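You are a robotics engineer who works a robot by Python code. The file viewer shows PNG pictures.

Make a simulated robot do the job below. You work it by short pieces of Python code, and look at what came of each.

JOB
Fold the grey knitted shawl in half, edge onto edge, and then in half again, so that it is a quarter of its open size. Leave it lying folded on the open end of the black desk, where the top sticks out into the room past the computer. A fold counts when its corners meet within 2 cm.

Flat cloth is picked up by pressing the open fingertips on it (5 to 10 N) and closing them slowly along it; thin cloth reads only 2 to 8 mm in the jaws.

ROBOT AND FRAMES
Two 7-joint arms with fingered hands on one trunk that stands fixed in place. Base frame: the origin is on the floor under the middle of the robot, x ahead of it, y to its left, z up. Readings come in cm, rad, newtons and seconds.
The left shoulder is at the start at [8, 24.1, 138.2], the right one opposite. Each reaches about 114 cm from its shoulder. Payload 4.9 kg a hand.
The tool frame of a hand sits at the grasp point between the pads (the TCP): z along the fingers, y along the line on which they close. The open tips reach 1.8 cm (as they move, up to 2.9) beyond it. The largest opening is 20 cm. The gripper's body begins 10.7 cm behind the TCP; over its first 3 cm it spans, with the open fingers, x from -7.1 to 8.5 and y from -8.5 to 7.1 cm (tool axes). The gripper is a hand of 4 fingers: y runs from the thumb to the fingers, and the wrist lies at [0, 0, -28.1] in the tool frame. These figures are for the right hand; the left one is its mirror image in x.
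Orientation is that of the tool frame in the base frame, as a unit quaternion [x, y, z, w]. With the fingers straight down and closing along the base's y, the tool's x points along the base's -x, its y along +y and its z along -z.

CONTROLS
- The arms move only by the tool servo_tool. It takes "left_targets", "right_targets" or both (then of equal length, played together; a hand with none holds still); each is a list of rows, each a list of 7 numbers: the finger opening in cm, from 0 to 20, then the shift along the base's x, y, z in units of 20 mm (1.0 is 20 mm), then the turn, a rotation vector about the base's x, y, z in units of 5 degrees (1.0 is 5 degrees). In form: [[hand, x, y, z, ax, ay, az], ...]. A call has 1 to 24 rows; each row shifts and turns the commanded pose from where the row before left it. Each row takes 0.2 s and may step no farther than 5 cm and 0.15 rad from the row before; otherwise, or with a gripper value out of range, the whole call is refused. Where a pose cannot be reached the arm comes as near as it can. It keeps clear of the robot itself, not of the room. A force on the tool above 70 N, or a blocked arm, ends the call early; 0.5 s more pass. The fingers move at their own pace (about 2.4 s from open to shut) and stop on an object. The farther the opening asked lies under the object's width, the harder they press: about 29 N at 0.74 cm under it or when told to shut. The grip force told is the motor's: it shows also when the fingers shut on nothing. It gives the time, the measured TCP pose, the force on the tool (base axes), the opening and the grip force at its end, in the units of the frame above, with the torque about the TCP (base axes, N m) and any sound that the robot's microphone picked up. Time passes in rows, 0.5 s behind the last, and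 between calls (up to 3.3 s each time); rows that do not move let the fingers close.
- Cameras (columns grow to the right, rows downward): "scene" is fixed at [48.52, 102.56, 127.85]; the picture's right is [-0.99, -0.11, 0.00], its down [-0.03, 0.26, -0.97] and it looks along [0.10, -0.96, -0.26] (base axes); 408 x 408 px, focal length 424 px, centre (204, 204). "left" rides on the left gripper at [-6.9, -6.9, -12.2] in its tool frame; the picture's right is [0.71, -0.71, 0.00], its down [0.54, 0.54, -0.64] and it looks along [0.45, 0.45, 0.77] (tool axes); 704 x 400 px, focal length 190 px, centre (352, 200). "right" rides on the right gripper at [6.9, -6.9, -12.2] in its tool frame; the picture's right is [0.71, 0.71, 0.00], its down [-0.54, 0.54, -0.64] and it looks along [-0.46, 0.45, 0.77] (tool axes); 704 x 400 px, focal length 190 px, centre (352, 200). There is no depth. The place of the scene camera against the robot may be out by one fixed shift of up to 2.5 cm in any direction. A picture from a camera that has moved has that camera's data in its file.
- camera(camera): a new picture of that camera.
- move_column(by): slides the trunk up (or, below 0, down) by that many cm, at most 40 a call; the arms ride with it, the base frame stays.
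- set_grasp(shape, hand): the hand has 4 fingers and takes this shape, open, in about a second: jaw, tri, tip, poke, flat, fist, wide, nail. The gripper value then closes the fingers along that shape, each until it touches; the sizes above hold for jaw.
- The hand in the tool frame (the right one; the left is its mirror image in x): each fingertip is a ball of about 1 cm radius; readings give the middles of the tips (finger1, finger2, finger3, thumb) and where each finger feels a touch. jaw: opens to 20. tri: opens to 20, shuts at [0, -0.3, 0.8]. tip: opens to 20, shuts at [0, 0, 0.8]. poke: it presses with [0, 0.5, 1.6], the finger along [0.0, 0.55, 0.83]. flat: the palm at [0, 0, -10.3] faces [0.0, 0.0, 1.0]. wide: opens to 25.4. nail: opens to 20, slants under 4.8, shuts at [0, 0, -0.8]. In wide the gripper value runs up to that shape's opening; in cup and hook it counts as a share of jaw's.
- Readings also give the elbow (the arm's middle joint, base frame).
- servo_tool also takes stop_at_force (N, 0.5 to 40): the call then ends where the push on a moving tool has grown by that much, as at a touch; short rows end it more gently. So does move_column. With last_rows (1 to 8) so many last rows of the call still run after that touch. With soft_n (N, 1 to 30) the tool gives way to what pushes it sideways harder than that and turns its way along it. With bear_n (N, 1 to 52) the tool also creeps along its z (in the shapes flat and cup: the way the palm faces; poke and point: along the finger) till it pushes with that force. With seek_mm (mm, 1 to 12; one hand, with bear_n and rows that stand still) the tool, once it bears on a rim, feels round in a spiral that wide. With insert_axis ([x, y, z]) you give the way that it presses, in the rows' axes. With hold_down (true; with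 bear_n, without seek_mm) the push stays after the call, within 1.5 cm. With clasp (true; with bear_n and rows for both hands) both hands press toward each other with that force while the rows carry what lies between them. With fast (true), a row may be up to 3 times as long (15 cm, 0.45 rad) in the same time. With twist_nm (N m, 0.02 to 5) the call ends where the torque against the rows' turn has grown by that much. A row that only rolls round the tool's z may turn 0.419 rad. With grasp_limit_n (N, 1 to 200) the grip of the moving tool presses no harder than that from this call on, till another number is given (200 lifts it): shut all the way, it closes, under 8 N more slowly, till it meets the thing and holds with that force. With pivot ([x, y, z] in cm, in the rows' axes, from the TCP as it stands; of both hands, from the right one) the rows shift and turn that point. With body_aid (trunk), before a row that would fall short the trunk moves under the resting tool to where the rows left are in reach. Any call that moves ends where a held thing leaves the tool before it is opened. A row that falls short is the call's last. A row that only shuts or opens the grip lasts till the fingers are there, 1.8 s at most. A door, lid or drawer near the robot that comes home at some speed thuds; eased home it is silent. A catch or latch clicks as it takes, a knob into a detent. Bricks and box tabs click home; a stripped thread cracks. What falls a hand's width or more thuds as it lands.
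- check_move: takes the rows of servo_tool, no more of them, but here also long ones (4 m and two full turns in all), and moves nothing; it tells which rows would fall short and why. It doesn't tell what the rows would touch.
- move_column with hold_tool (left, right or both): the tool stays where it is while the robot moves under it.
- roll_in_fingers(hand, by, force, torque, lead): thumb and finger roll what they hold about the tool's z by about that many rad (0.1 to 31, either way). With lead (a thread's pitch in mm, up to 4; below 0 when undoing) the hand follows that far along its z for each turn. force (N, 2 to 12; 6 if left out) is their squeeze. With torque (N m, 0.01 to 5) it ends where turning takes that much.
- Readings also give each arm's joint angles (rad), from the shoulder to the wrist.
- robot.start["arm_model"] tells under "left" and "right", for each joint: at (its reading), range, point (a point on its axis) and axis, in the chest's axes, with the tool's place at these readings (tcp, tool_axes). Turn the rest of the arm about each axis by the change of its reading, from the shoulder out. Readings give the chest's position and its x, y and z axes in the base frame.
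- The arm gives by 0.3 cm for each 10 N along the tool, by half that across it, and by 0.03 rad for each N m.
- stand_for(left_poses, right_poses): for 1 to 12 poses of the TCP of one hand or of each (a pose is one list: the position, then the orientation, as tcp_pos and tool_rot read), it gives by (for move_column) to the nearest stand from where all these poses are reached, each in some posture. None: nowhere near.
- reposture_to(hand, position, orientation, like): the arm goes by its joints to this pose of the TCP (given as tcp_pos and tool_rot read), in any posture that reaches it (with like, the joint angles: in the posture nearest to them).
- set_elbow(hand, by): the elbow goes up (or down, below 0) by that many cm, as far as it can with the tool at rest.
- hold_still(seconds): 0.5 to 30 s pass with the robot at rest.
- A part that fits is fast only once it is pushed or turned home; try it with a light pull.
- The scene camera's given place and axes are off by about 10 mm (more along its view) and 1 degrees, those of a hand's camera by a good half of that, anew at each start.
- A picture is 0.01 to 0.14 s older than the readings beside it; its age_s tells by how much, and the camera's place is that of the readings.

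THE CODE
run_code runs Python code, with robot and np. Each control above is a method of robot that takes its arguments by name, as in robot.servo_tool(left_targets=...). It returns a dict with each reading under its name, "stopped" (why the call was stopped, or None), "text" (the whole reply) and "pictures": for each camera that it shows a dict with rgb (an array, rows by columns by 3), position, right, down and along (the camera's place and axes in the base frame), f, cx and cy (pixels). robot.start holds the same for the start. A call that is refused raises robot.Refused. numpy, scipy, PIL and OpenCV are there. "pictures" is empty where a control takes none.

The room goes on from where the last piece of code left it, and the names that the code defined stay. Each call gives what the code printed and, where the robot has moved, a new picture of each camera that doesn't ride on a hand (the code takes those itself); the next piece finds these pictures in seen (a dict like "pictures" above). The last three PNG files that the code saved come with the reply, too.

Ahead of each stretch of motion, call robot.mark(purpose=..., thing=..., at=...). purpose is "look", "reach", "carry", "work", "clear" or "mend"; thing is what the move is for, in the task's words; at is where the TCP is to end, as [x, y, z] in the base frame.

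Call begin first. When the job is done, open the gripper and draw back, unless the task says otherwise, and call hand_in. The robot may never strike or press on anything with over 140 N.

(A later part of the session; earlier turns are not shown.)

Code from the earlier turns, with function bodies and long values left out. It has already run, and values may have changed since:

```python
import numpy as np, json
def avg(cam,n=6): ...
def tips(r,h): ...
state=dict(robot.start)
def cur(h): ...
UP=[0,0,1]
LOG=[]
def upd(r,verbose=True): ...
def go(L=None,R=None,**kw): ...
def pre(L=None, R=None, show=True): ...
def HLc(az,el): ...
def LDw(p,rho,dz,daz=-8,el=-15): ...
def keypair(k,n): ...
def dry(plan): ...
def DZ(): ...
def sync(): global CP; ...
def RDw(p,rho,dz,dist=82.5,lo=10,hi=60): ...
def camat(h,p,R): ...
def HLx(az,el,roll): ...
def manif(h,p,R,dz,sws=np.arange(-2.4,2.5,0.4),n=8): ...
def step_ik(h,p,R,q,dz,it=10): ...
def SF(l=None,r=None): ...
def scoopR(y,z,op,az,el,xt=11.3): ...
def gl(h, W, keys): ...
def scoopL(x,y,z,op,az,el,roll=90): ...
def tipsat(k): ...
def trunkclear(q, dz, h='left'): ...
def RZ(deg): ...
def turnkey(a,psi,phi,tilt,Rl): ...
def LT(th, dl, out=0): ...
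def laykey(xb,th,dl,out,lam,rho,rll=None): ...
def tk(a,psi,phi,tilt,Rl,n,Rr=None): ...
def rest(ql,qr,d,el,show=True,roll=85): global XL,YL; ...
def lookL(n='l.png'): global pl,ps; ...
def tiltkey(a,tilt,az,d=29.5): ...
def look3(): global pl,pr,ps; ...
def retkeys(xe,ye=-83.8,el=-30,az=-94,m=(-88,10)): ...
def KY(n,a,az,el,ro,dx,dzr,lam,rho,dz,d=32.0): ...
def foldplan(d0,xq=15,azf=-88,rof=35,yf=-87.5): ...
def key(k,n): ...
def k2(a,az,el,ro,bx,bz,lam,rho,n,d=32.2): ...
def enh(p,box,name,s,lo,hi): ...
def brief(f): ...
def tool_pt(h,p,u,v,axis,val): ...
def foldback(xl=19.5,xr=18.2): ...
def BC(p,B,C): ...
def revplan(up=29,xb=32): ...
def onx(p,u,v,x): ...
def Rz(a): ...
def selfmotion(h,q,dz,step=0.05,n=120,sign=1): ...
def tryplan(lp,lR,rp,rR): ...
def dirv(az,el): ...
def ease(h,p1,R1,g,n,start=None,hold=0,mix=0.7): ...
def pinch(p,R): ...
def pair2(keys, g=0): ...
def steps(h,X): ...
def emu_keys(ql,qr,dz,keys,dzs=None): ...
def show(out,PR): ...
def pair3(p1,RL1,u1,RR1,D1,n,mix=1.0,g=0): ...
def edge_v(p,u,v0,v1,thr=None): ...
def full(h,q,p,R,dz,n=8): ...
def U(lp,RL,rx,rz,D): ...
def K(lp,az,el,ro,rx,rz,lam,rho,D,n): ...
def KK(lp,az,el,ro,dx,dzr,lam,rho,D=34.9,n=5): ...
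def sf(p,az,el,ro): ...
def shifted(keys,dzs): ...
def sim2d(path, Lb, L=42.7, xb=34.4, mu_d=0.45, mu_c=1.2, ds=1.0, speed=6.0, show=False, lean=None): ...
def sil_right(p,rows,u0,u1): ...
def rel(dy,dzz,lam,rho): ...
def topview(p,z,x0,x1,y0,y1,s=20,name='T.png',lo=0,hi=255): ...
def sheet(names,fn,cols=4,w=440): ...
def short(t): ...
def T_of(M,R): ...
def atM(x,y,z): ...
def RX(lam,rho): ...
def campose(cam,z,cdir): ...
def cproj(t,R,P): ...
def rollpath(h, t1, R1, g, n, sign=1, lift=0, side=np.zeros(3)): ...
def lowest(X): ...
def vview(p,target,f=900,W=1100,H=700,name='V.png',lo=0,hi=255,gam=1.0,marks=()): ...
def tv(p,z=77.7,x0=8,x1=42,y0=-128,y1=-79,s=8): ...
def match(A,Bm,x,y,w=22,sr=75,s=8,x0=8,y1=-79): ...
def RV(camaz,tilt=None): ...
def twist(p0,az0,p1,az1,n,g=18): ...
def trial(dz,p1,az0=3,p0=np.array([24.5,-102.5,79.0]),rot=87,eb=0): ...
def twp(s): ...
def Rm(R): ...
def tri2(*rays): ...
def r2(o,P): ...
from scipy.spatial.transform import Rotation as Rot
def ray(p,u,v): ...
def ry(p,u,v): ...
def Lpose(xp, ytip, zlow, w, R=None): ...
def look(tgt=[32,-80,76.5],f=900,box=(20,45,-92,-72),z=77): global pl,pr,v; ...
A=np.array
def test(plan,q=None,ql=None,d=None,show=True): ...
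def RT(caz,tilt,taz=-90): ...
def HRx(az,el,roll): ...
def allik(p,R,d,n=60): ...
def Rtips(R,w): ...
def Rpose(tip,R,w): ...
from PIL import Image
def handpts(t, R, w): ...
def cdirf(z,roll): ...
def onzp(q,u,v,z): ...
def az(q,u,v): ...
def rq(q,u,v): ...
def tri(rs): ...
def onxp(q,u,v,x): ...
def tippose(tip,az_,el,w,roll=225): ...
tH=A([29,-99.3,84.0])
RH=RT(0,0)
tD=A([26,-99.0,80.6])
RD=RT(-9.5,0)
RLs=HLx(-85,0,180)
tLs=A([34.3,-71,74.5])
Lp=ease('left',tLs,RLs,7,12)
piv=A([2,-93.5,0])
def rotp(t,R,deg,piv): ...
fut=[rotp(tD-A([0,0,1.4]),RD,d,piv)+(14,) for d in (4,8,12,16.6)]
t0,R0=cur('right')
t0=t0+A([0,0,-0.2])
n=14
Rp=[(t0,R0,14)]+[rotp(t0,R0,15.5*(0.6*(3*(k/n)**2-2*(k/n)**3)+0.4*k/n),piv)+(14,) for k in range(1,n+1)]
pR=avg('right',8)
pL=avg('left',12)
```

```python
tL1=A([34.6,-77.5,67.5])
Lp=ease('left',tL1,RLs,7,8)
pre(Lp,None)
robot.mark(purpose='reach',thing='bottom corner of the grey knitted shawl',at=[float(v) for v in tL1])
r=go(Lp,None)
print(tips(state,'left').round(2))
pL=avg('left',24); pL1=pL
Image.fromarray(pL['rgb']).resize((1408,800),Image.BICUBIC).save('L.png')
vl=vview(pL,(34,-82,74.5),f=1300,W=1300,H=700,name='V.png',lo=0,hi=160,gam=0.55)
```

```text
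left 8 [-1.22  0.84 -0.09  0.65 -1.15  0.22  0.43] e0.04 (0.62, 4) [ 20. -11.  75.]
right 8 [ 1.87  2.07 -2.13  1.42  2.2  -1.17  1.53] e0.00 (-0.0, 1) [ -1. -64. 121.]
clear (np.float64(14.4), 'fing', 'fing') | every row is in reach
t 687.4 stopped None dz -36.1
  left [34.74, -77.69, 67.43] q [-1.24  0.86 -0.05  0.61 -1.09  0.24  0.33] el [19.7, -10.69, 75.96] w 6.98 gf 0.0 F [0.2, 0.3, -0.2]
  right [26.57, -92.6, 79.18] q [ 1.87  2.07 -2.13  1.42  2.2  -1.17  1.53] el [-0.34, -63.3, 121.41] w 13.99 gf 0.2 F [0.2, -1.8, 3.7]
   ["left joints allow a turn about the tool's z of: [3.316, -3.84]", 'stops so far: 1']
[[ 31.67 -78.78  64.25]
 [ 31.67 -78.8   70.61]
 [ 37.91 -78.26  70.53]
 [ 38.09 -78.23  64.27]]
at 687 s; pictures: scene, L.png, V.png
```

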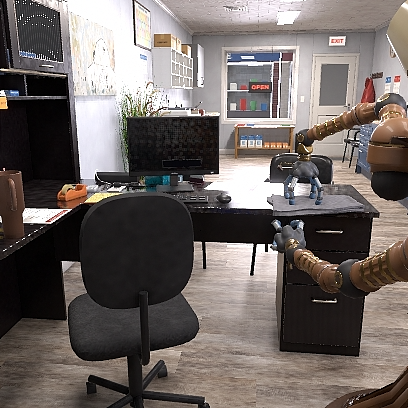

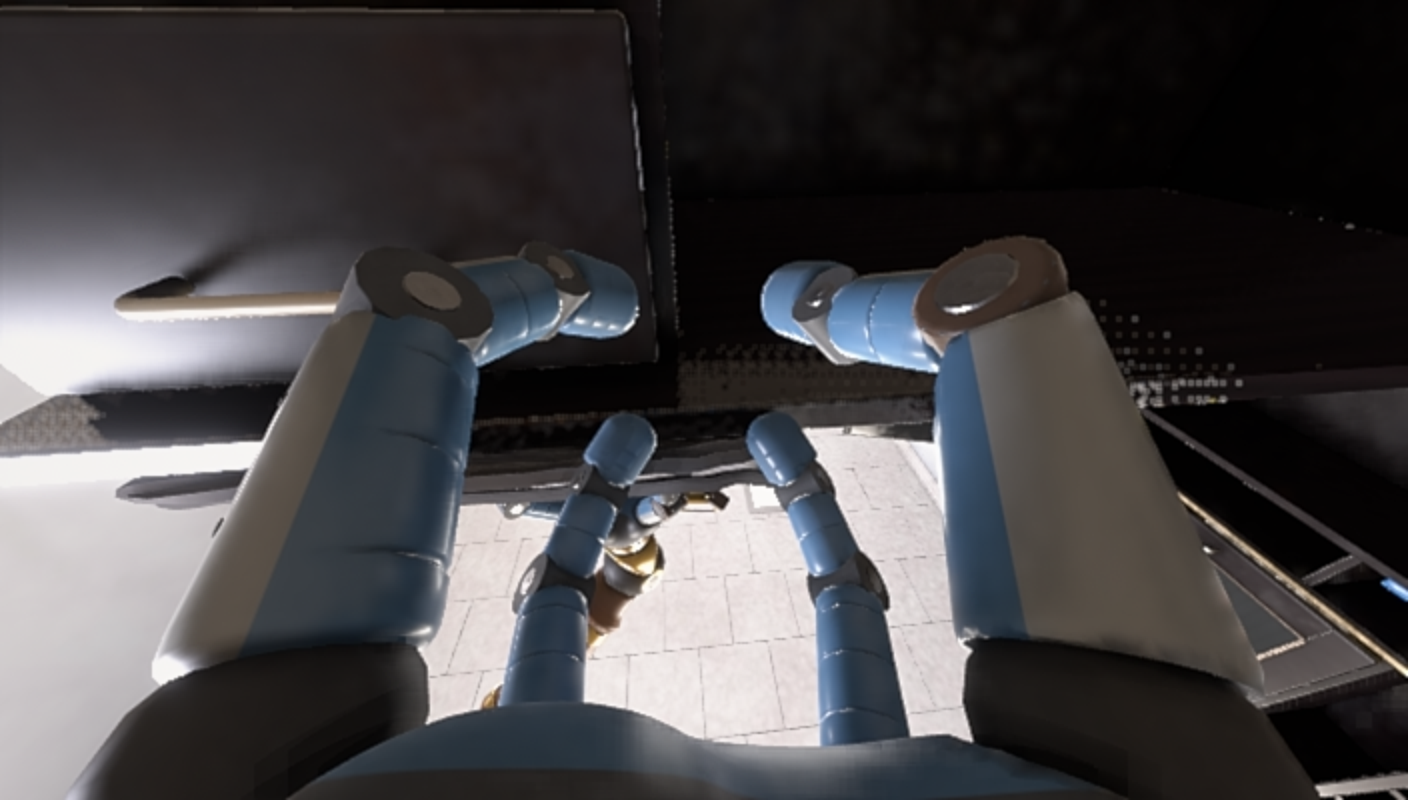

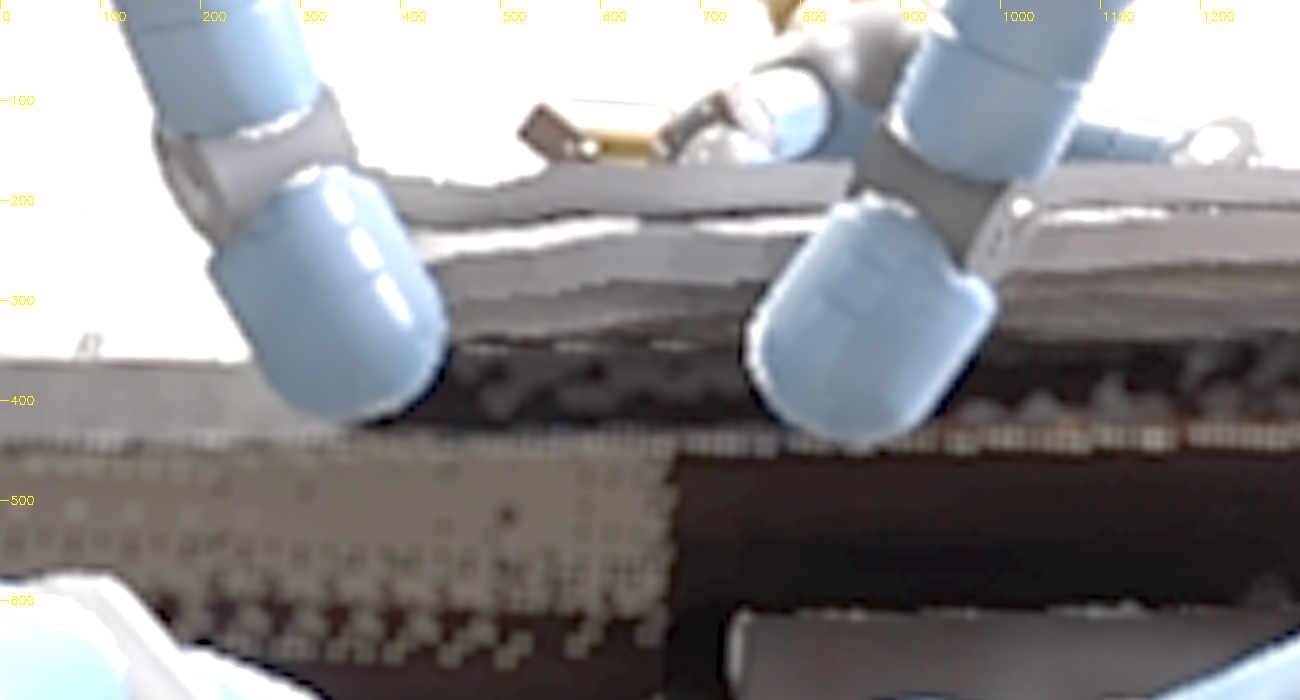

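```python
def camq(c,target,f,W,H):
    c=np.array(c,float); a=np.array(target,float)-c; a/=np.linalg.norm(a); r_=np.cross(a,[0,0,1.]); r_/=np.linalg.norm(r_)
    return dict(position=c,along=a,right=r_,down=np.cross(a,r_),f=f,cx=W/2,cy=H/2)
s0=[l for l in LOG if abs(l.get('t',0)-684.3)<0.2][-1]
R_=Rot.from_quat(s0['left_tool_rot']).as_matrix(); c0=A(s0['left_tcp_pos'])+R_@A([-6.9,-6.9,-12.2]); print(c0,pL1['position'])
v0=camq(c0,(34,-81,75),1100,1300,700)
for n,a,b in [('T4top',(600,268),(570,160)),('T4bot',(600,308),(570,213)),('T3top',(600,357),(570,235)),('T3bot',(600,402),(570,287)),('deskbot',(600,465),(590,437)),('Cbot?',(600,418),(580,343))]:
    print(n,tri([rq(v0,*a),rq(vl,*b)]))
vl=vview(pL1,(32,-82,74.8),f=2200,W=1500,H=600,name='V.png',lo=5,hi=90,gam=0.7)
```

```text
[ 33.34 -58.71  64.82] [ 33.7  -65.48  57.71]
T4top (array([ 35.14, -78.75,  75.85]), [0.17, 0.17])
T4bot (array([ 35.17, -79.44,  75.27]), [0.16, 0.16])
T3top (array([ 35.08, -78.73,  73.82]), [0.14, 0.14])
T3bot (array([ 35.08, -79.12,  73.01]), [0.13, 0.13])
deskbot (array([ 35.12, -82.44,  72.8 ]), [0.06, 0.06])
Cbot? (array([ 35.1 , -80.56,  73.22]), [0.04, 0.04])
at 687 s; pictures: V.png
```

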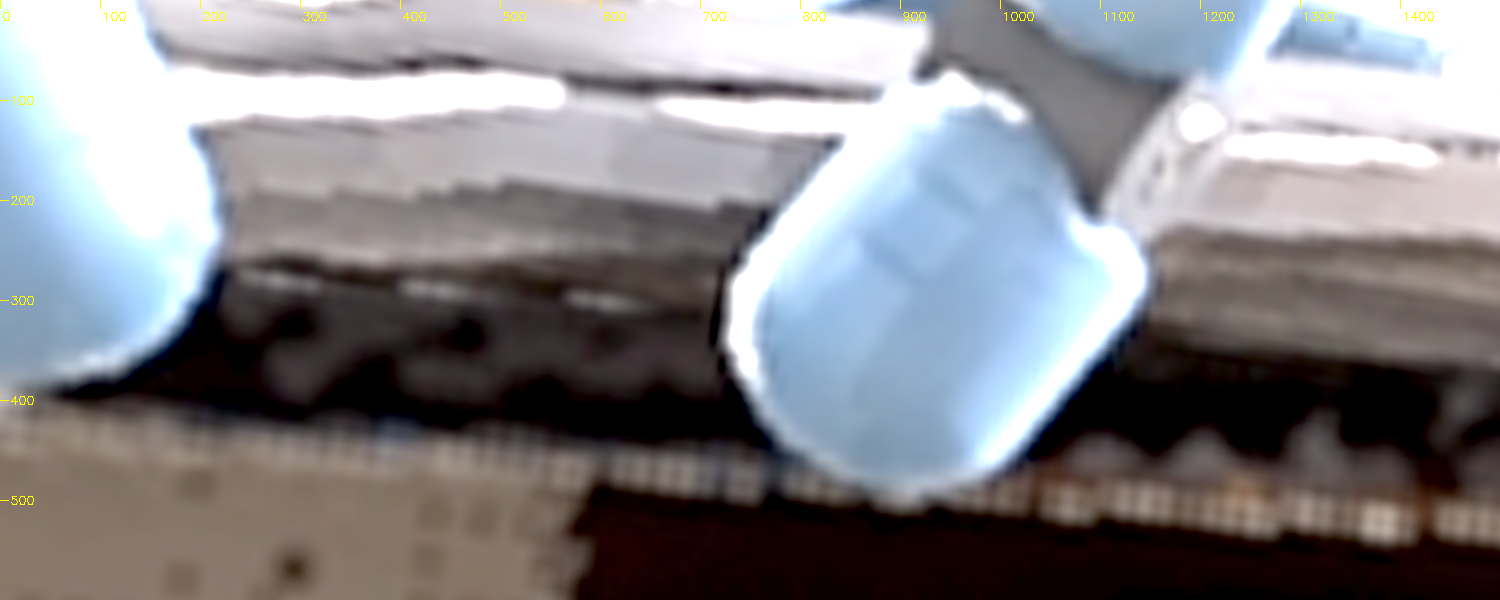

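```python
tgt=np.array([39,-82,76.0])
t0,R0=cur('right')
for cam,az_,el,roll in [((54,-80.5,77),-135,-20,180),((54,-80.5,77),-130,-25,180),((53,-80.5,77),-130,-25,190),((54,-80.5,77),-135,-25,190)]:
    z=dirv(az_,el); t,R=campose(cam,z,cdirf(z,roll))
    hp=handpts(t,R,5)
    d=R.T@(tgt-np.array(cam)); a=d@[-0.46,0.45,0.77]; u=352+190*(d@[.71,.71,0])/a; v=200+190*(d@[-.54,.54,-.64])/a
    print(cam,az_,el,roll,'tcp',t.round(1),'wrist',(t-28.1*z).round(0),'low',[q[0].round(1).tolist() for q in sorted(hp[:-1],key=lambda a:a[0][2]-a[1])[:4]],'px',round(u),round(v))
    st=(t0+A([0,0,2.5]),R0)
    Rp=[(t0+A([0,0,1.0]),R0,14),st+(13,)]+ease('right',t,R,5,18,start=st)
    Rp=[(p+A([0,0,4*np.sin(np.pi*max(k-1,0)/18)]),Rr,g) for k,(p,Rr,g) in enumerate(Rp)]
    Lp=[cur('left')+(7,)]*20+[(A([35.3,-81.3,72]),RLs,7),(A([35.3,-81.6,75.5]),RLs,7)]
    pre(Lp,Rp)
```

```text
(54, -80.5, 77) -135 -20 180 tcp [ 43.5 -91.   82. ] wrist [ 62. -72.  92.] low [[52.0, -89.6, 79.2], [44.9, -82.5, 79.2], [48.7, -91.3, 79.1], [43.2, -85.8, 79.1]] px 182 113
left 22 [-1.2   1.01 -0.22  0.53 -1.17  0.18  0.57] e0.03 (0.35, 4) [ 22. -14.  81.]
right 22 [ 1.08  1.96 -2.51  1.33  1.4  -1.73  1.62] e0.19 (0.03, 1) [ 30. -61. 115.]
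clear (np.float64(6.7), 'fing', 'fing') | every row is in reach
(54, -80.5, 77) -130 -25 180 tcp [ 44.2 -92.1  80.7] wrist [ 61. -73.  93.] low [[49.6, -91.8, 78.1], [43.6, -86.8, 78.1], [46.3, -93.5, 78.1], [42.6, -90.3, 78.1]] px 157 131
left 22 [-1.2   1.01 -0.22  0.53 -1.17  0.18  0.57] e0.03 (0.35, 4) [ 22. -14.  81.]
right 22 [ 1.13  1.98 -2.48  1.37  1.38 -1.61  1.59] e0.19 (0.03, 1) [ 28. -62. 116.]
clear (np.float64(6.5), 'fing', 'palm') | every row is in reach
(53, -80.5, 77) -130 -25 190 tcp [ 42.  -91.   80.6] wrist [ 58. -71.  92.] low [[42.1, -86.0, 77.4], [43.6, -82.7, 77.6], [40.8, -89.3, 77.6], [44.3, -92.7, 78.4]] px 191 159
left 22 [-1.2   1.01 -0.22  0.53 -1.17  0.18  0.57] e0.03 (0.35, 4) [ 22. -14.  81.]
right 22 [ 1.18  2.   -2.44  1.47  1.35 -1.64  1.81] e0.19 (0.03, 1) [ 26. -63. 117.]
clear (np.float64(4.4), 'fing', 'palm') | every row is in reach
(54, -80.5, 77) -135 -25 190 tcp [ 42.1 -90.   80.6] wrist [ 60. -72.  92.] low [[42.6, -85.0, 77.4], [44.5, -81.8, 77.6], [41.0, -88.2, 77.6], [44.2, -91.9, 78.4]] px 215 157
left 22 [-1.2   1.01 -0.22  0.53 -1.17  0.18  0.57] e0.03 (0.35, 4) [ 22. -14.  81.]
right 22 [ 1.15  1.98 -2.45  1.41  1.42 -1.69  1.82] e0.19 (0.03, 1) [ 28. -62. 116.]
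clear (np.float64(4.6), 'fing', 'fing') | every row is in reach
at 687 s; pictures: scene
```

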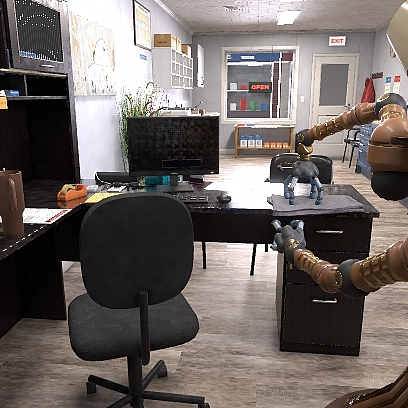

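```python
z=dirv(-135,-20); t,R=campose((55,-80.2,77),z,cdirf(z,180))
st=(t0+A([0,0,2.5]),R0)
Rp=[(t0+A([0,0,1.0]),R0,14),st+(13,)]+ease('right',t,R,5,18,start=st)
Rp=[(p+A([0,0,4*np.sin(np.pi*max(k-1,0)/18)]),Rr,g) for k,(p,Rr,g) in enumerate(Rp)]
print([(p+Rr@A([6.9,-6.9,-12.2])).round(1).tolist() for p,Rr,g in Rp[-6:]])
robot.mark(purpose='look',thing='bottom corner of the grey knitted shawl',at=[float(v) for v in t])
r=go(None,Rp)
pR=avg('right',24); pP0=pR
Image.fromarray(pR['rgb']).resize((1408,800),Image.BICUBIC).save('R.png')
vR=vview(pR,(39,-82,76),f=1700,W=1300,H=900,name='V.png',lo=0,hi=170,gam=0.65)
print(pR['position'])
```

```text
[[53.1, -81.8, 83.9], [53.8, -81.2, 82.3], [54.3, -80.8, 80.8], [54.6, -80.5, 79.4], [54.9, -80.3, 78.1], [55.0, -80.2, 77.0]]
t 691.9 stopped None dz -36.0
  left [34.73, -77.72, 67.41] q [-1.24  0.86 -0.04  0.61 -1.09  0.24  0.32] el [19.86, -10.73, 76.02] w 6.98 gf 0.0 F [0.4, 1.1, -0.5]
  right [44.52, -90.51, 81.8] q [ 1.16  1.88 -2.33  1.31  1.25 -1.85  1.58] el [28.37, -62.64, 112.81] w 5.01 gf 0.0 F [-0.8, -0.6, -0.4]
   ["right joints allow a turn about the tool's z of: [1.396, -4.538]", 'stops so far: 1']
[ 55.03 -79.93  76.79]
at 692 s; pictures: scene, R.png, V.png
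```

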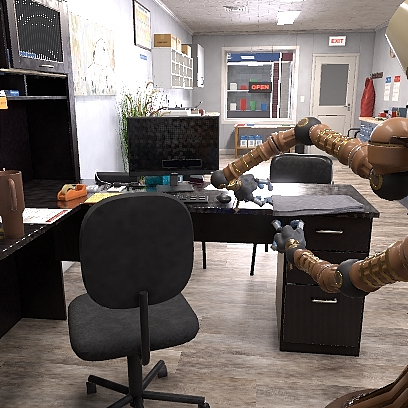

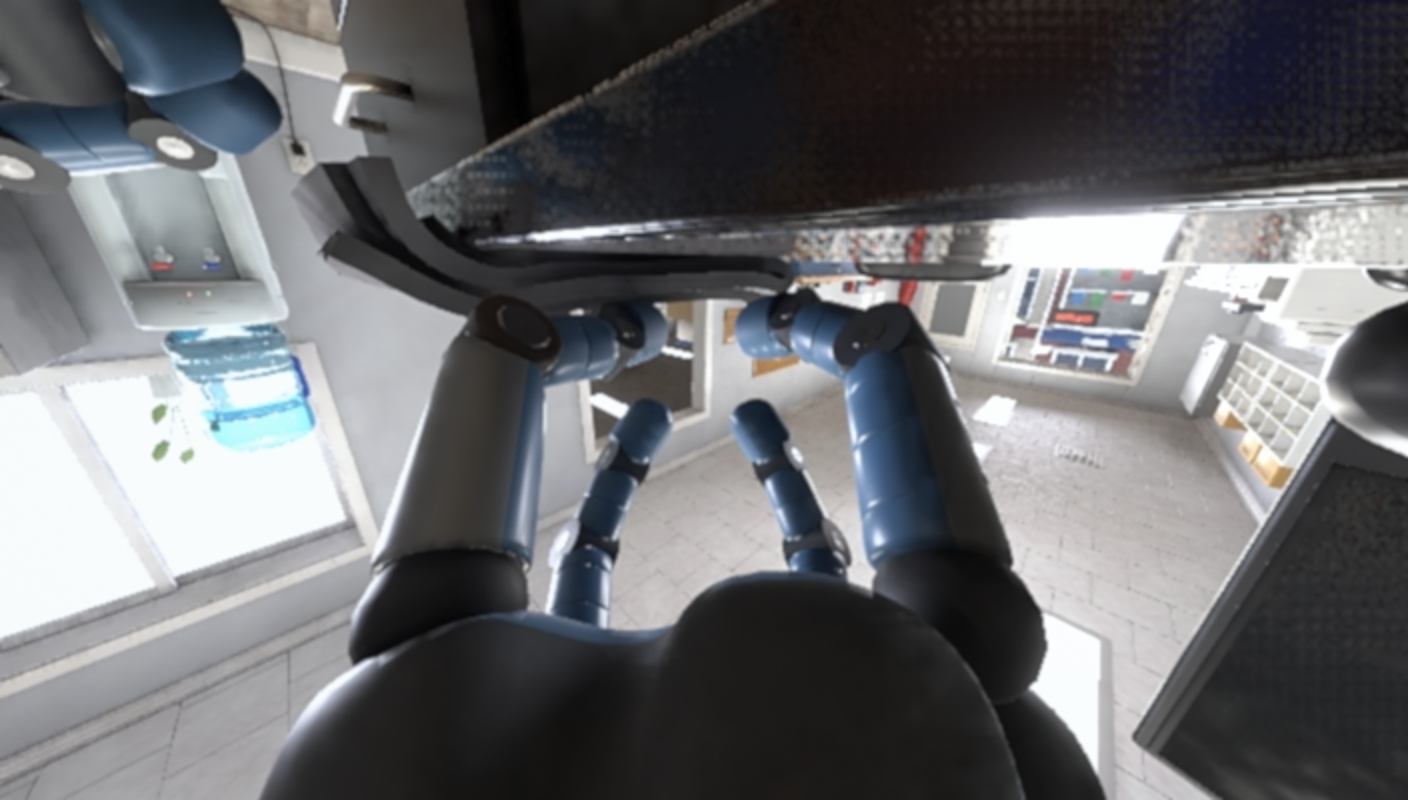

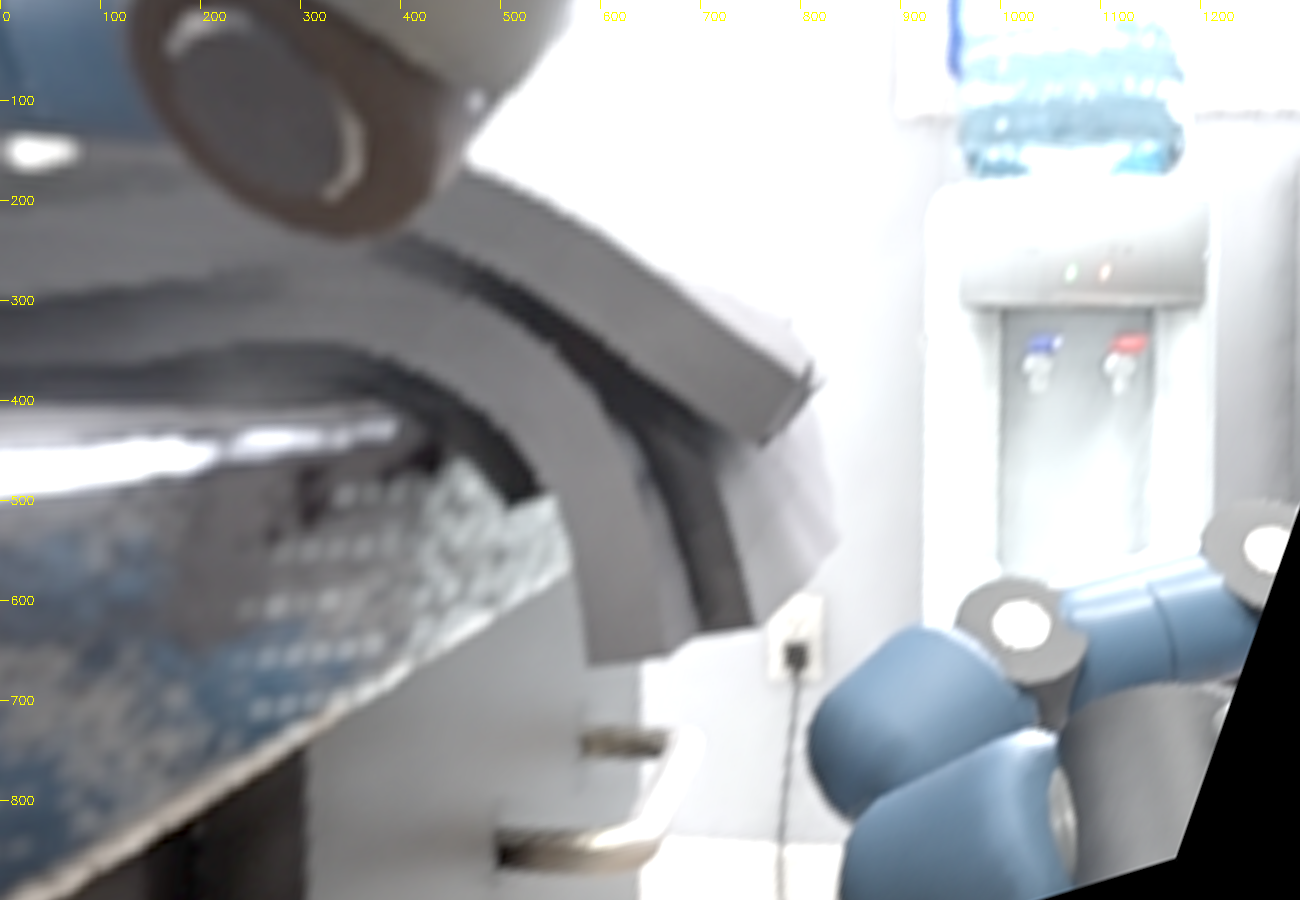

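```python
tLook,RLook=cur('right')
t,R,i,T=tippose((35.8,-88.6,79.8),-135,-33,5,roll=200)
print(t.round(1),i,T,(t+R@A([6.9,-6.9,-12.2])).round(1))
Rp=ease('right',t,R,5,8)
Rp=[(p+A([0,0,1.3*np.sin(np.pi*(k+1)/8)]),Rr,g) for k,(p,Rr,g) in enumerate(Rp)]
for p,Rr,g in Rp:
    hp=handpts(p,Rr,5); lo=min(hp[:-1],key=lambda a:a[0][2]-a[1]); print(lo[0].round(1),hp[-1][0].round(1))
pre(None,Rp+[(t+A([0,0,-1.5]),R,5),(t+A([0,1.5,-1.5]),R,5)])
```

```text
[ 36.1 -90.4  82.9] 3 [[38.4, -92.5, 81.2], [35.4, -93.1, 85.1], [32.8, -89.2, 83.7], [35.8, -88.6, 79.8]] [ 49.2 -82.   81.9]
[ 45.4 -82.1  79.6] [ 54.6 -80.1  77.6]
[ 44.7 -82.1  80.1] [ 54.  -80.4  78.6]
[ 42.  -85.4  80.4] [ 53.2 -80.6  79.6]
[ 40.9 -85.4  80.6] [ 52.3 -81.   80.5]
[ 39.8 -85.4  80.7] [ 51.3 -81.3  81.2]
[ 38.9 -85.5  80.6] [ 50.4 -81.6  81.8]
[ 38.1 -85.5  80.3] [ 49.7 -81.8  82. ]
[ 35.8 -88.6  79.8] [ 49.2 -82.   81.9]
left 10 [-1.24  0.86 -0.04  0.61 -1.09  0.24  0.32] e0.00 (0.58, 4) [ 20. -11.  75.]
right 10 [ 1.43  1.98 -2.18  1.61  1.33 -1.74  1.99] e0.05 (0.16, 6) [ 17. -66. 117.]
clear (np.float64(10.3), 'fing', 'palm') | every row is in reach
at 692 s; pictures: scene
```

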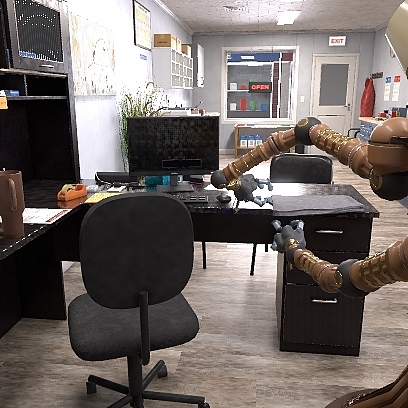

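```python
robot.mark(purpose='reach',thing='grey knitted shawl',at=[float(v) for v in t-A([0,0,1.4])])
r=go(None,Rp)
t0,R0=cur('right')
r=go(None,[(t0+A([0,0,-0.25*k]),R0,5) for k in range(1,9)],stop_at_force=2.5)
print(tips(state,'right').round(2))
t0,R0=cur('right')
robot.mark(purpose='carry',thing='grey knitted shawl',at=[float(v) for v in t0+A([0,1.6,0])])
r=go(None,[(t0+A([0,0.32*k,-0.15]),R0,5) for k in range(1,6)])
print(tips(state,'right').round(2))
pR=avg('right',12)
vR=vview(pR,(39,-82,76),f=1300,W=1100,H=800,name='V.png',lo=0,hi=190,gam=0.65)
```

```text
t 693.8 stopped None dz -36.1
  left [34.72, -77.72, 67.41] q [-1.24  0.86 -0.06  0.62 -1.09  0.23  0.33] el [19.71, -10.44, 75.83] w 6.98 gf 0.0 F [-0.5, -0.7, -0.3]
  right [36.08, -90.52, 82.93] q [ 1.46  1.97 -2.12  1.58  1.29 -1.76  1.95] el [16.19, -65.48, 117.47] w 5.01 gf 0.1 F [-0.1, -0.5, -0.2]
   ["right joints allow a turn about the tool's z of: [1.047, -4.887]", 'stops so far: 1']
t 695.9 stopped stopped in row 8 (right hand): the force on the tool changed by as much as was asked; the commanded pose now lies on the row's line, as far along as the tool got dz -36.0
  left [34.65, -77.75, 67.6] q [-1.24  0.86 -0.05  0.62 -1.09  0.23  0.33] el [19.61, -10.55, 76.06] w 6.98 gf 0.0 F [0.7, 0.3, 0.8]
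  right [36.21, -90.41, 81.4] q [ 1.45  1.94 -2.13  1.57  1.28 -1.76  1.95] el [16.53, -65.97, 116.3] w 4.9 gf 0.0 F [0.5, -0.2, 2.6]
   ["right joints allow a turn about the tool's z of: [1.047, -4.887]", 'stops so far: 1', "stopped in row 8 (right hand): the force on the tool changed by as much as was asked; the commanded pose now lies on the row's line, as far along as the tool got"]
[[ 38.56 -92.52  79.75]
 [ 35.48 -93.12  83.67]
 [ 32.93 -89.22  82.2 ]
 [ 35.84 -88.62  78.33]]
t 697.2 stopped None dz -36.0
  left [34.64, -77.75, 67.61] q [-1.24  0.86 -0.05  0.62 -1.09  0.23  0.33] el [19.61, -10.55, 76.06] w 6.98 gf 0.1 F [-0.2, 0.0, 1.3]
  right [36.18, -89.06, 81.4] q [ 1.46  1.95 -2.12  1.62  1.28 -1.78  1.99] el [16.5, -65.65, 116.34] w 5.04 gf 0.0 F [-0.3, -0.7, 3.0]
   ["right joints allow a turn about the tool's z of: [1.047, -4.887]", 'stops so far: 1']
[[ 38.53 -91.17  79.75]
 [ 35.45 -91.77  83.67]
 [ 32.9  -87.87  82.2 ]
 [ 35.88 -87.27  78.3 ]]
at 697 s; pictures: scene, V.png
```

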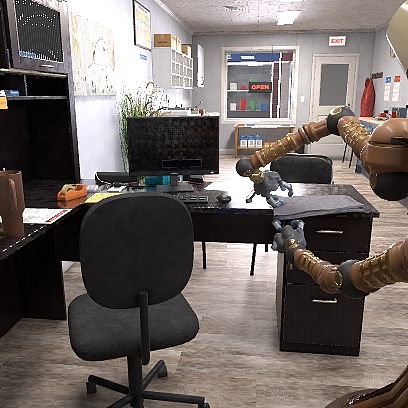

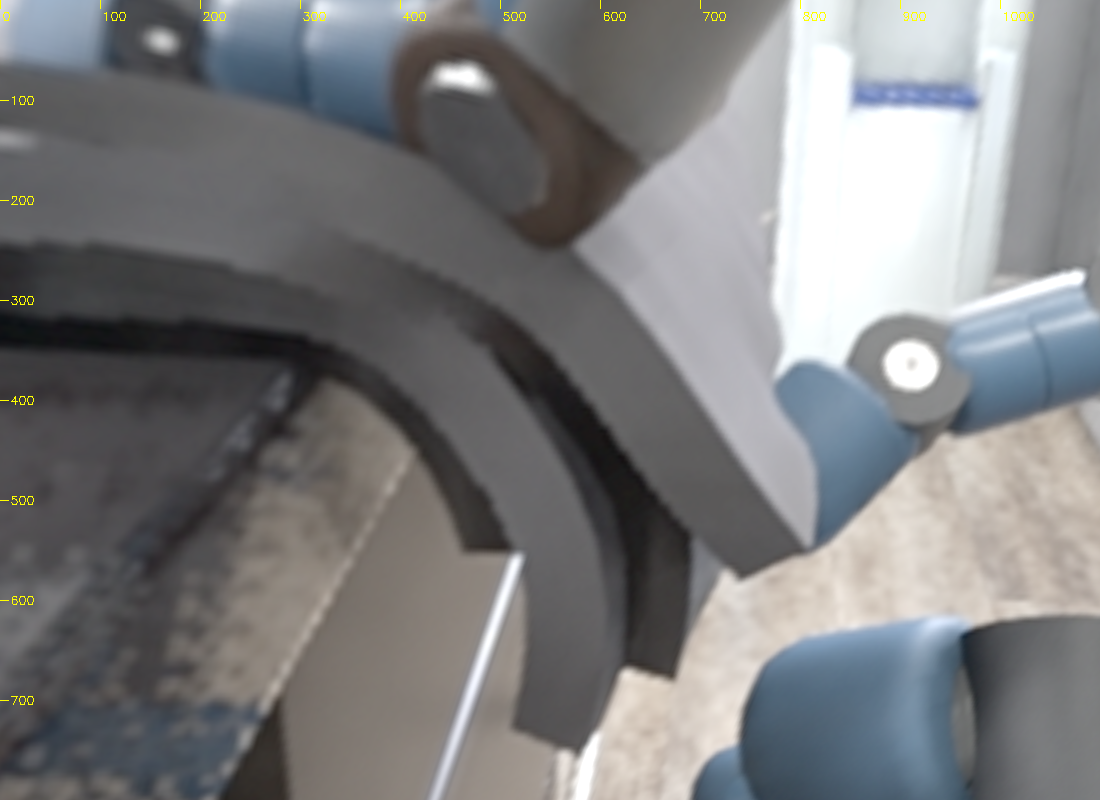

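```python
t0,R0=cur('right'); st=(t0+A([0,0,1.4]),R0)
Rp=[(t0+A([0,0,0.7]),R0,5),st+(5,)]+ease('right',tLook+A([-0.5,0,0.2]),RLook,5,8,start=st)
Rp=[(p+A([0,0,1.2*np.sin(np.pi*max(k-1,0)/8)]),Rr,g) for k,(p,Rr,g) in enumerate(Rp)]
Lp=ease('left',A([35.3,-78.6,67.0]),RLs,5.6,6,hold=4)
fut=[(A([35.3,-81.3,67.0]),RLs,5.6),(A([35.3,-80.5,69.5]),RLs,5.6),(A([35.3,-79.5,72]),RLs,5.6),(A([35.3,-80,75]),RLs,5.6),(A([35.3,-81.6,75.3]),RLs,5.6),(A([36.5,-81.8,75.5]),RLs,5.6)]
pre(Lp+fut,Rp)
robot.mark(purpose='reach',thing='bottom corner of the grey knitted shawl',at=[35.3,-78.6,67.0])
r=go(Lp,Rp)
print(tips(state,'left').round(2))
pR=avg('right',20)
def prof(p,name='V.png'):
    return vview(p,(39,-82,75),f=1600,W=1100,H=1000,name=name,lo=0,hi=180,gam=0.65,marks=list(tips(state,'left')+A([-0.5,-0.75,1.15])))
vR=prof(pR)
pL=avg('left',16); vl=vview(pL,(35.5,-82,74),f=1200,W=1200,H=600,name='V2.png',lo=0,hi=160,gam=0.55)
```

```text
left 16 [-1.26  1.23  0.33  0.06 -1.07  0.38 -0.07] e3.16 (0.03, 4) [ 23. -17.  90.]
right 16 [ 1.18  1.86 -2.28  1.32  1.22 -1.88  1.57] e0.05 (0.13, 6) [ 27. -64. 112.]
clear (np.float64(5.6), 'fing', 'fing') | left hand would fall short: row 11 (row 11: the arm is stretched; short by 2.1 cm and 0.0 rad; another posture of the arm reaches the last pose; with body_aid the robot looks for a place from which the rows are in reach)
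t 700.4 stopped None dz -36.2
  left [35.17, -78.58, 66.86] q [-1.27  0.93  0.09  0.46 -1.02  0.31  0.13] el [19.84, -12.21, 78.8] w 5.6 gf 0.1 F [-0.3, 0.1, 0.1]
  right [44.02, -90.17, 81.95] q [ 1.18  1.87 -2.28  1.33  1.22 -1.88  1.58] el [27.26, -63.16, 112.34] w 5.05 gf 0.1 F [0.0, -1.0, 0.3]
   ["left joints allow a turn about the tool's z of: [3.142, -3.491]", "right joints allow a turn about the tool's z of: [1.396, -4.538]", 'stops so far: 1']
[[ 32.56 -79.58  64.23]
 [ 32.55 -79.65  69.54]
 [ 37.87 -79.15  69.39]
 [ 37.85 -79.19  64.2 ]]
at 700 s; pictures: scene, V.png, V2.png
```

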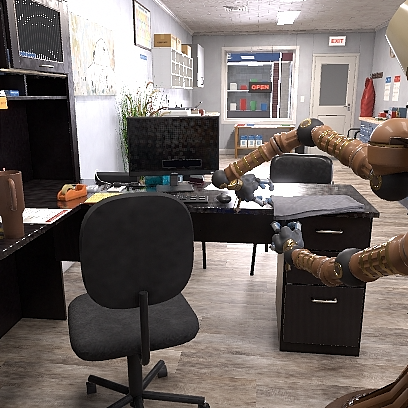

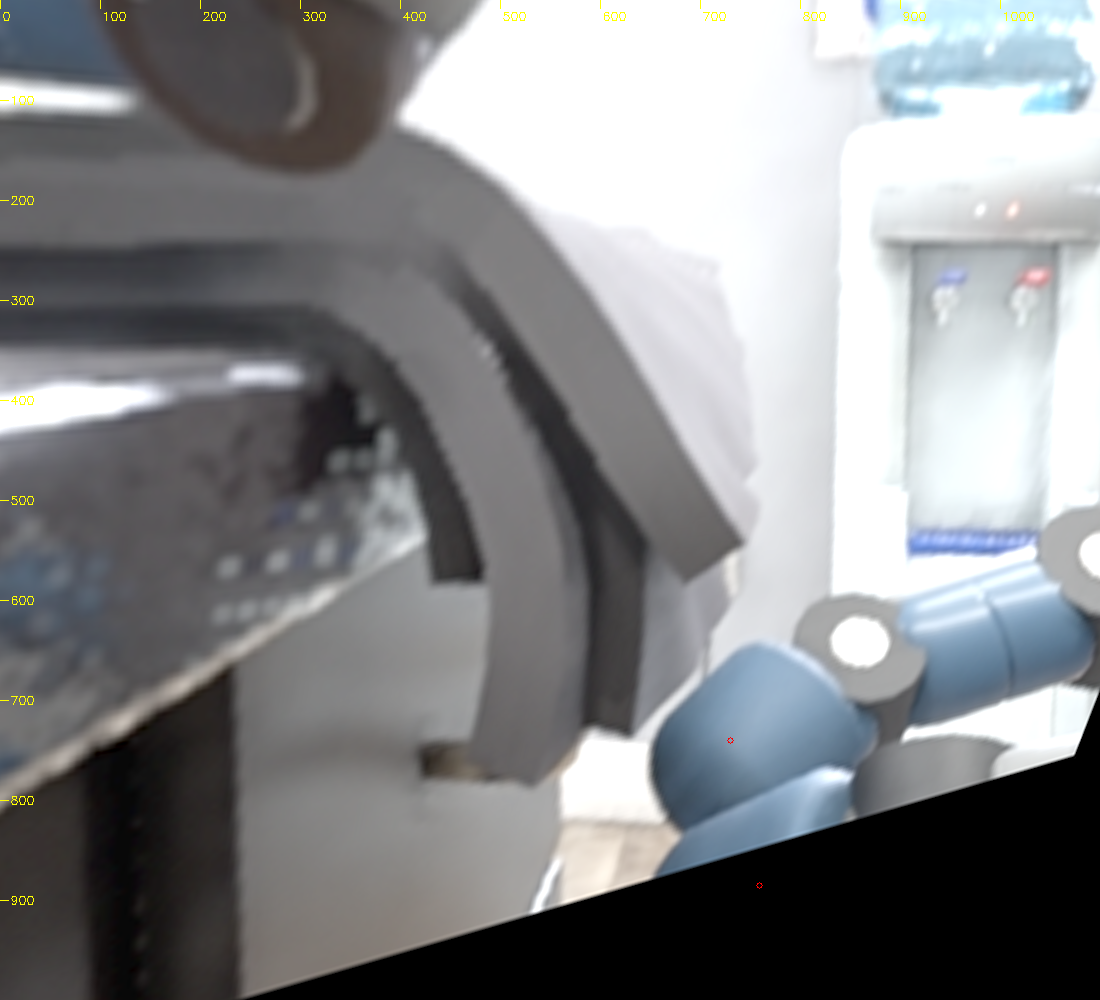

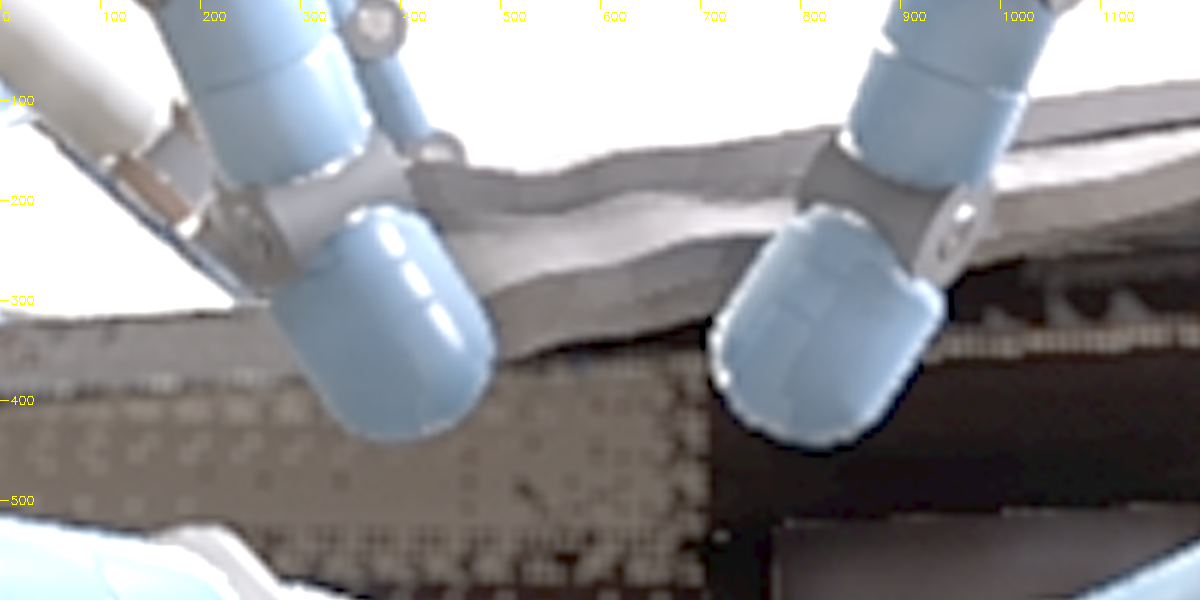

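```python
off=A([0.5,0.75,-1.15])
for n,(u,v),x in [('Cedge',(505,775),39.8),('T3edge',(598,728),39.0),('Bedge',(465,580),38.4),('T4edge',(713,562),39.7),('deskedge',(330,350),38.4)]:
    print(n,(onxp(vR,u,v,x)+off).round(2))
def pose7(t,R): return [float(v) for v in t]+[float(v) for v in Rot.from_matrix(R).as_quat()]
for el in (0,10,20):
    R=HLx(-88,el,180)
    try:
        r=robot.stand_for(left_poses=[pose7([35.3,-82,66],R),pose7([36.5,-82,75.5],HLx(-88,0,180))],right_poses=[pose7(*cur('right'))])
        print(el,r['text'][:300])
    except Exception as e: print(el,e)
print(robot.start['text'][:1500])
```

```text
Cedge [ 40.3  -81.57  71.28]
T3edge [ 39.5  -80.76  71.56]
Bedge [ 38.9  -82.23  72.92]
T4edge [ 40.2  -79.61  73.38]
deskedge [ 38.9  -83.64  75.3 ]
0 by: None
10 by: None
20 by: None
t: 0.0
left_tcp_pos: [57.0, 14.55, 120.68]
left_tool_rot: [0.001, 1.0, 0.0, -0.001]
left_ft_force: [-0.1, 0.1, 0.6]
left_wrist_torque: [0.0, 0.01, -0.01]
left_gripper_width: 19.98
left_finger_force: 0.1
left_shape: jaw
left_fingertips: [[-10.95, 0.02, 0.87], [0.01, 11.0, 0.79], [11.0, 0.05, 0.8], [0.01, -10.97, 0.82]]
left_joint angles: [0.81, 1.737, -1.419, 2.093, -1.356, 1.618, -0.271]
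left_elbow: [41.4, 53.14, 146.27]
right_tcp_pos: [69.43, -42.34, 117.74]
right_tool_rot: [0.0, 1.0, 0.0, -0.001]
right_ft_force: [-0.5, 0.2, -1.1]
right_wrist_torque: [-0.03, 0.03, -0.01]
right_gripper_width: 19.99
right_finger_force: 0.0
right_shape: jaw
right_fingertips: [[10.88, 0.0, 0.82], [-0.02, 10.94, 0.83], [-10.82, -0.01, 0.72], [-0.04, -11.02, 0.75]]
right_joint angles: [-0.506, 1.641, 1.463, 1.672, 1.494, 1.669, 0.398]
right_elbow: [49.03, -6.14, 141.91]
trunk travel left (down, up): [-40.0, 44.0]
chest position: [0.66, 0.17, 138.08]
chest axes: [[1.0, 0.0, -0.0051], [0.0, 1.0, -0.0008], [0.0051, 0.0008, 1.0]]
at 700 s; pictures: scene
```

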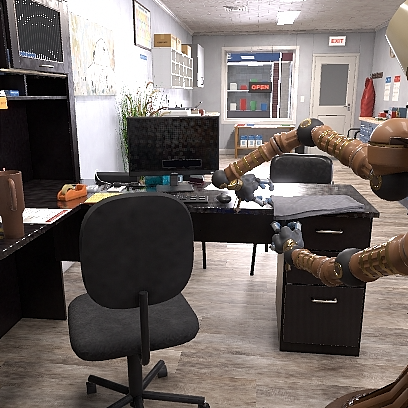

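```python
def PK(az_,el):
    z=dirv(az_,el); y=UP-(UP@z)*z; y/=np.linalg.norm(y); return np.stack([np.cross(y,z),y,z],1)
RP=PK(-85,-15)
print(np.degrees(Rot.from_matrix(RP@cur('left')[1].T).as_rotvec()).round(0))
tP=A([35.3,-71.5,70.0])
t0,R0=cur('left')
Lp=[(t0+A([0,1.2,0]),R0,5.6)]+ease('left',tP,RP,5.6,8,start=(t0+A([0,1.2,0]),R0))
fut=[(A([36.4,-78,70.6]),RP,5.6),(A([36.4,-81.4,70.6]),RP,5.6),(A([36.4,-79,75.5]),RP,5.6),(A([36.4,-81.2,75]),RP,5.6)]
pre(Lp+fut,None)
```

```text
[10. 46.  6.]
left 13 [-0.93  1.37 -1.71  0.65  0.21 -0.11  1.38] e0.05 (0.45, 4) [ 31. -14.  92.]
right 13 [ 1.18  1.87 -2.28  1.33  1.22 -1.88  1.58] e0.00 (0.12, 6) [ 27. -64. 112.]
clear (np.float64(5.5), 'palm', 'palm') | every row is in reach
at 700 s; pictures: scene
```

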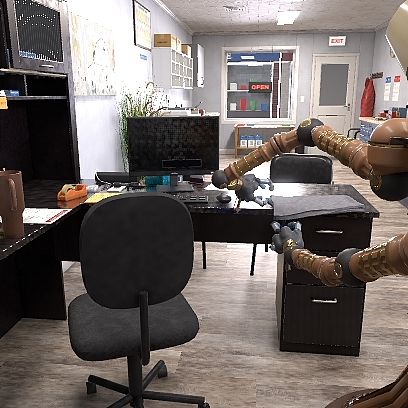

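```python
robot.mark(purpose='reach',thing='bottom layer of the grey knitted shawl',at=[float(v) for v in tP])
r=go(Lp,None)
r=upd(robot.set_grasp(shape='poke',hand='left'))
print(np.array(state['left_fingertips'])); print(tips(state,'left').round(2))
pL=avg('left',8); Image.fromarray(pL['rgb']).resize((1408,800),Image.BICUBIC).save('L.png')
pR=avg('right',8); Image.fromarray(pR['rgb']).resize((1408,800),Image.BICUBIC).save('R.png')
pS=avg('scene',6); Image.fromarray(pS['rgb'][160:280,220:380]).resize((1280,960),Image.BICUBIC).save('S.png')
```

```text
t 704.0 stopped None dz -36.1
  left [35.29, -71.59, 70.04] q [-0.64  1.2  -1.59  1.16 -0.02 -0.35  1.33] el [38.95, -3.86, 85.75] w 5.61 gf 0.1 F [0.6, -0.5, -0.1]
  right [44.02, -90.18, 81.94] q [ 1.18  1.87 -2.28  1.33  1.22 -1.88  1.58] el [27.26, -63.16, 112.34] w 5.05 gf 0.1 F [0.0, -0.4, 0.6]
   ["left joints allow a turn about the tool's z of: [5.76, -4.712]", 'stops so far: 1']
t 705.6 stopped None dz -36.1
  left [35.34, -71.55, 70.05] q [-0.64  1.2  -1.59  1.16 -0.02 -0.35  1.33] el [39.02, -3.9, 85.76] w 0.0 gf 0.1 F [0.9, -0.2, -0.1]
  right [44.02, -90.17, 81.94] q [ 1.18  1.87 -2.28  1.33  1.22 -1.88  1.58] el [27.26, -63.16, 112.34] w 5.05 gf 0.1 F [-0.5, -0.2, 0.2]
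   ['stops so far: 1']
[[-3.33  0.02 -3.66]
 [-0.06  3.28 -3.54]
 [ 3.33  0.   -3.71]
 [ 0.04  0.4   0.6 ]]
[[ 31.71 -68.33  71.01]
 [ 35.04 -69.    74.14]
 [ 38.34 -67.69  71.02]
 [ 35.44 -72.23  70.28]]
at 706 s; pictures: scene, L.png, R.png, S.png
```

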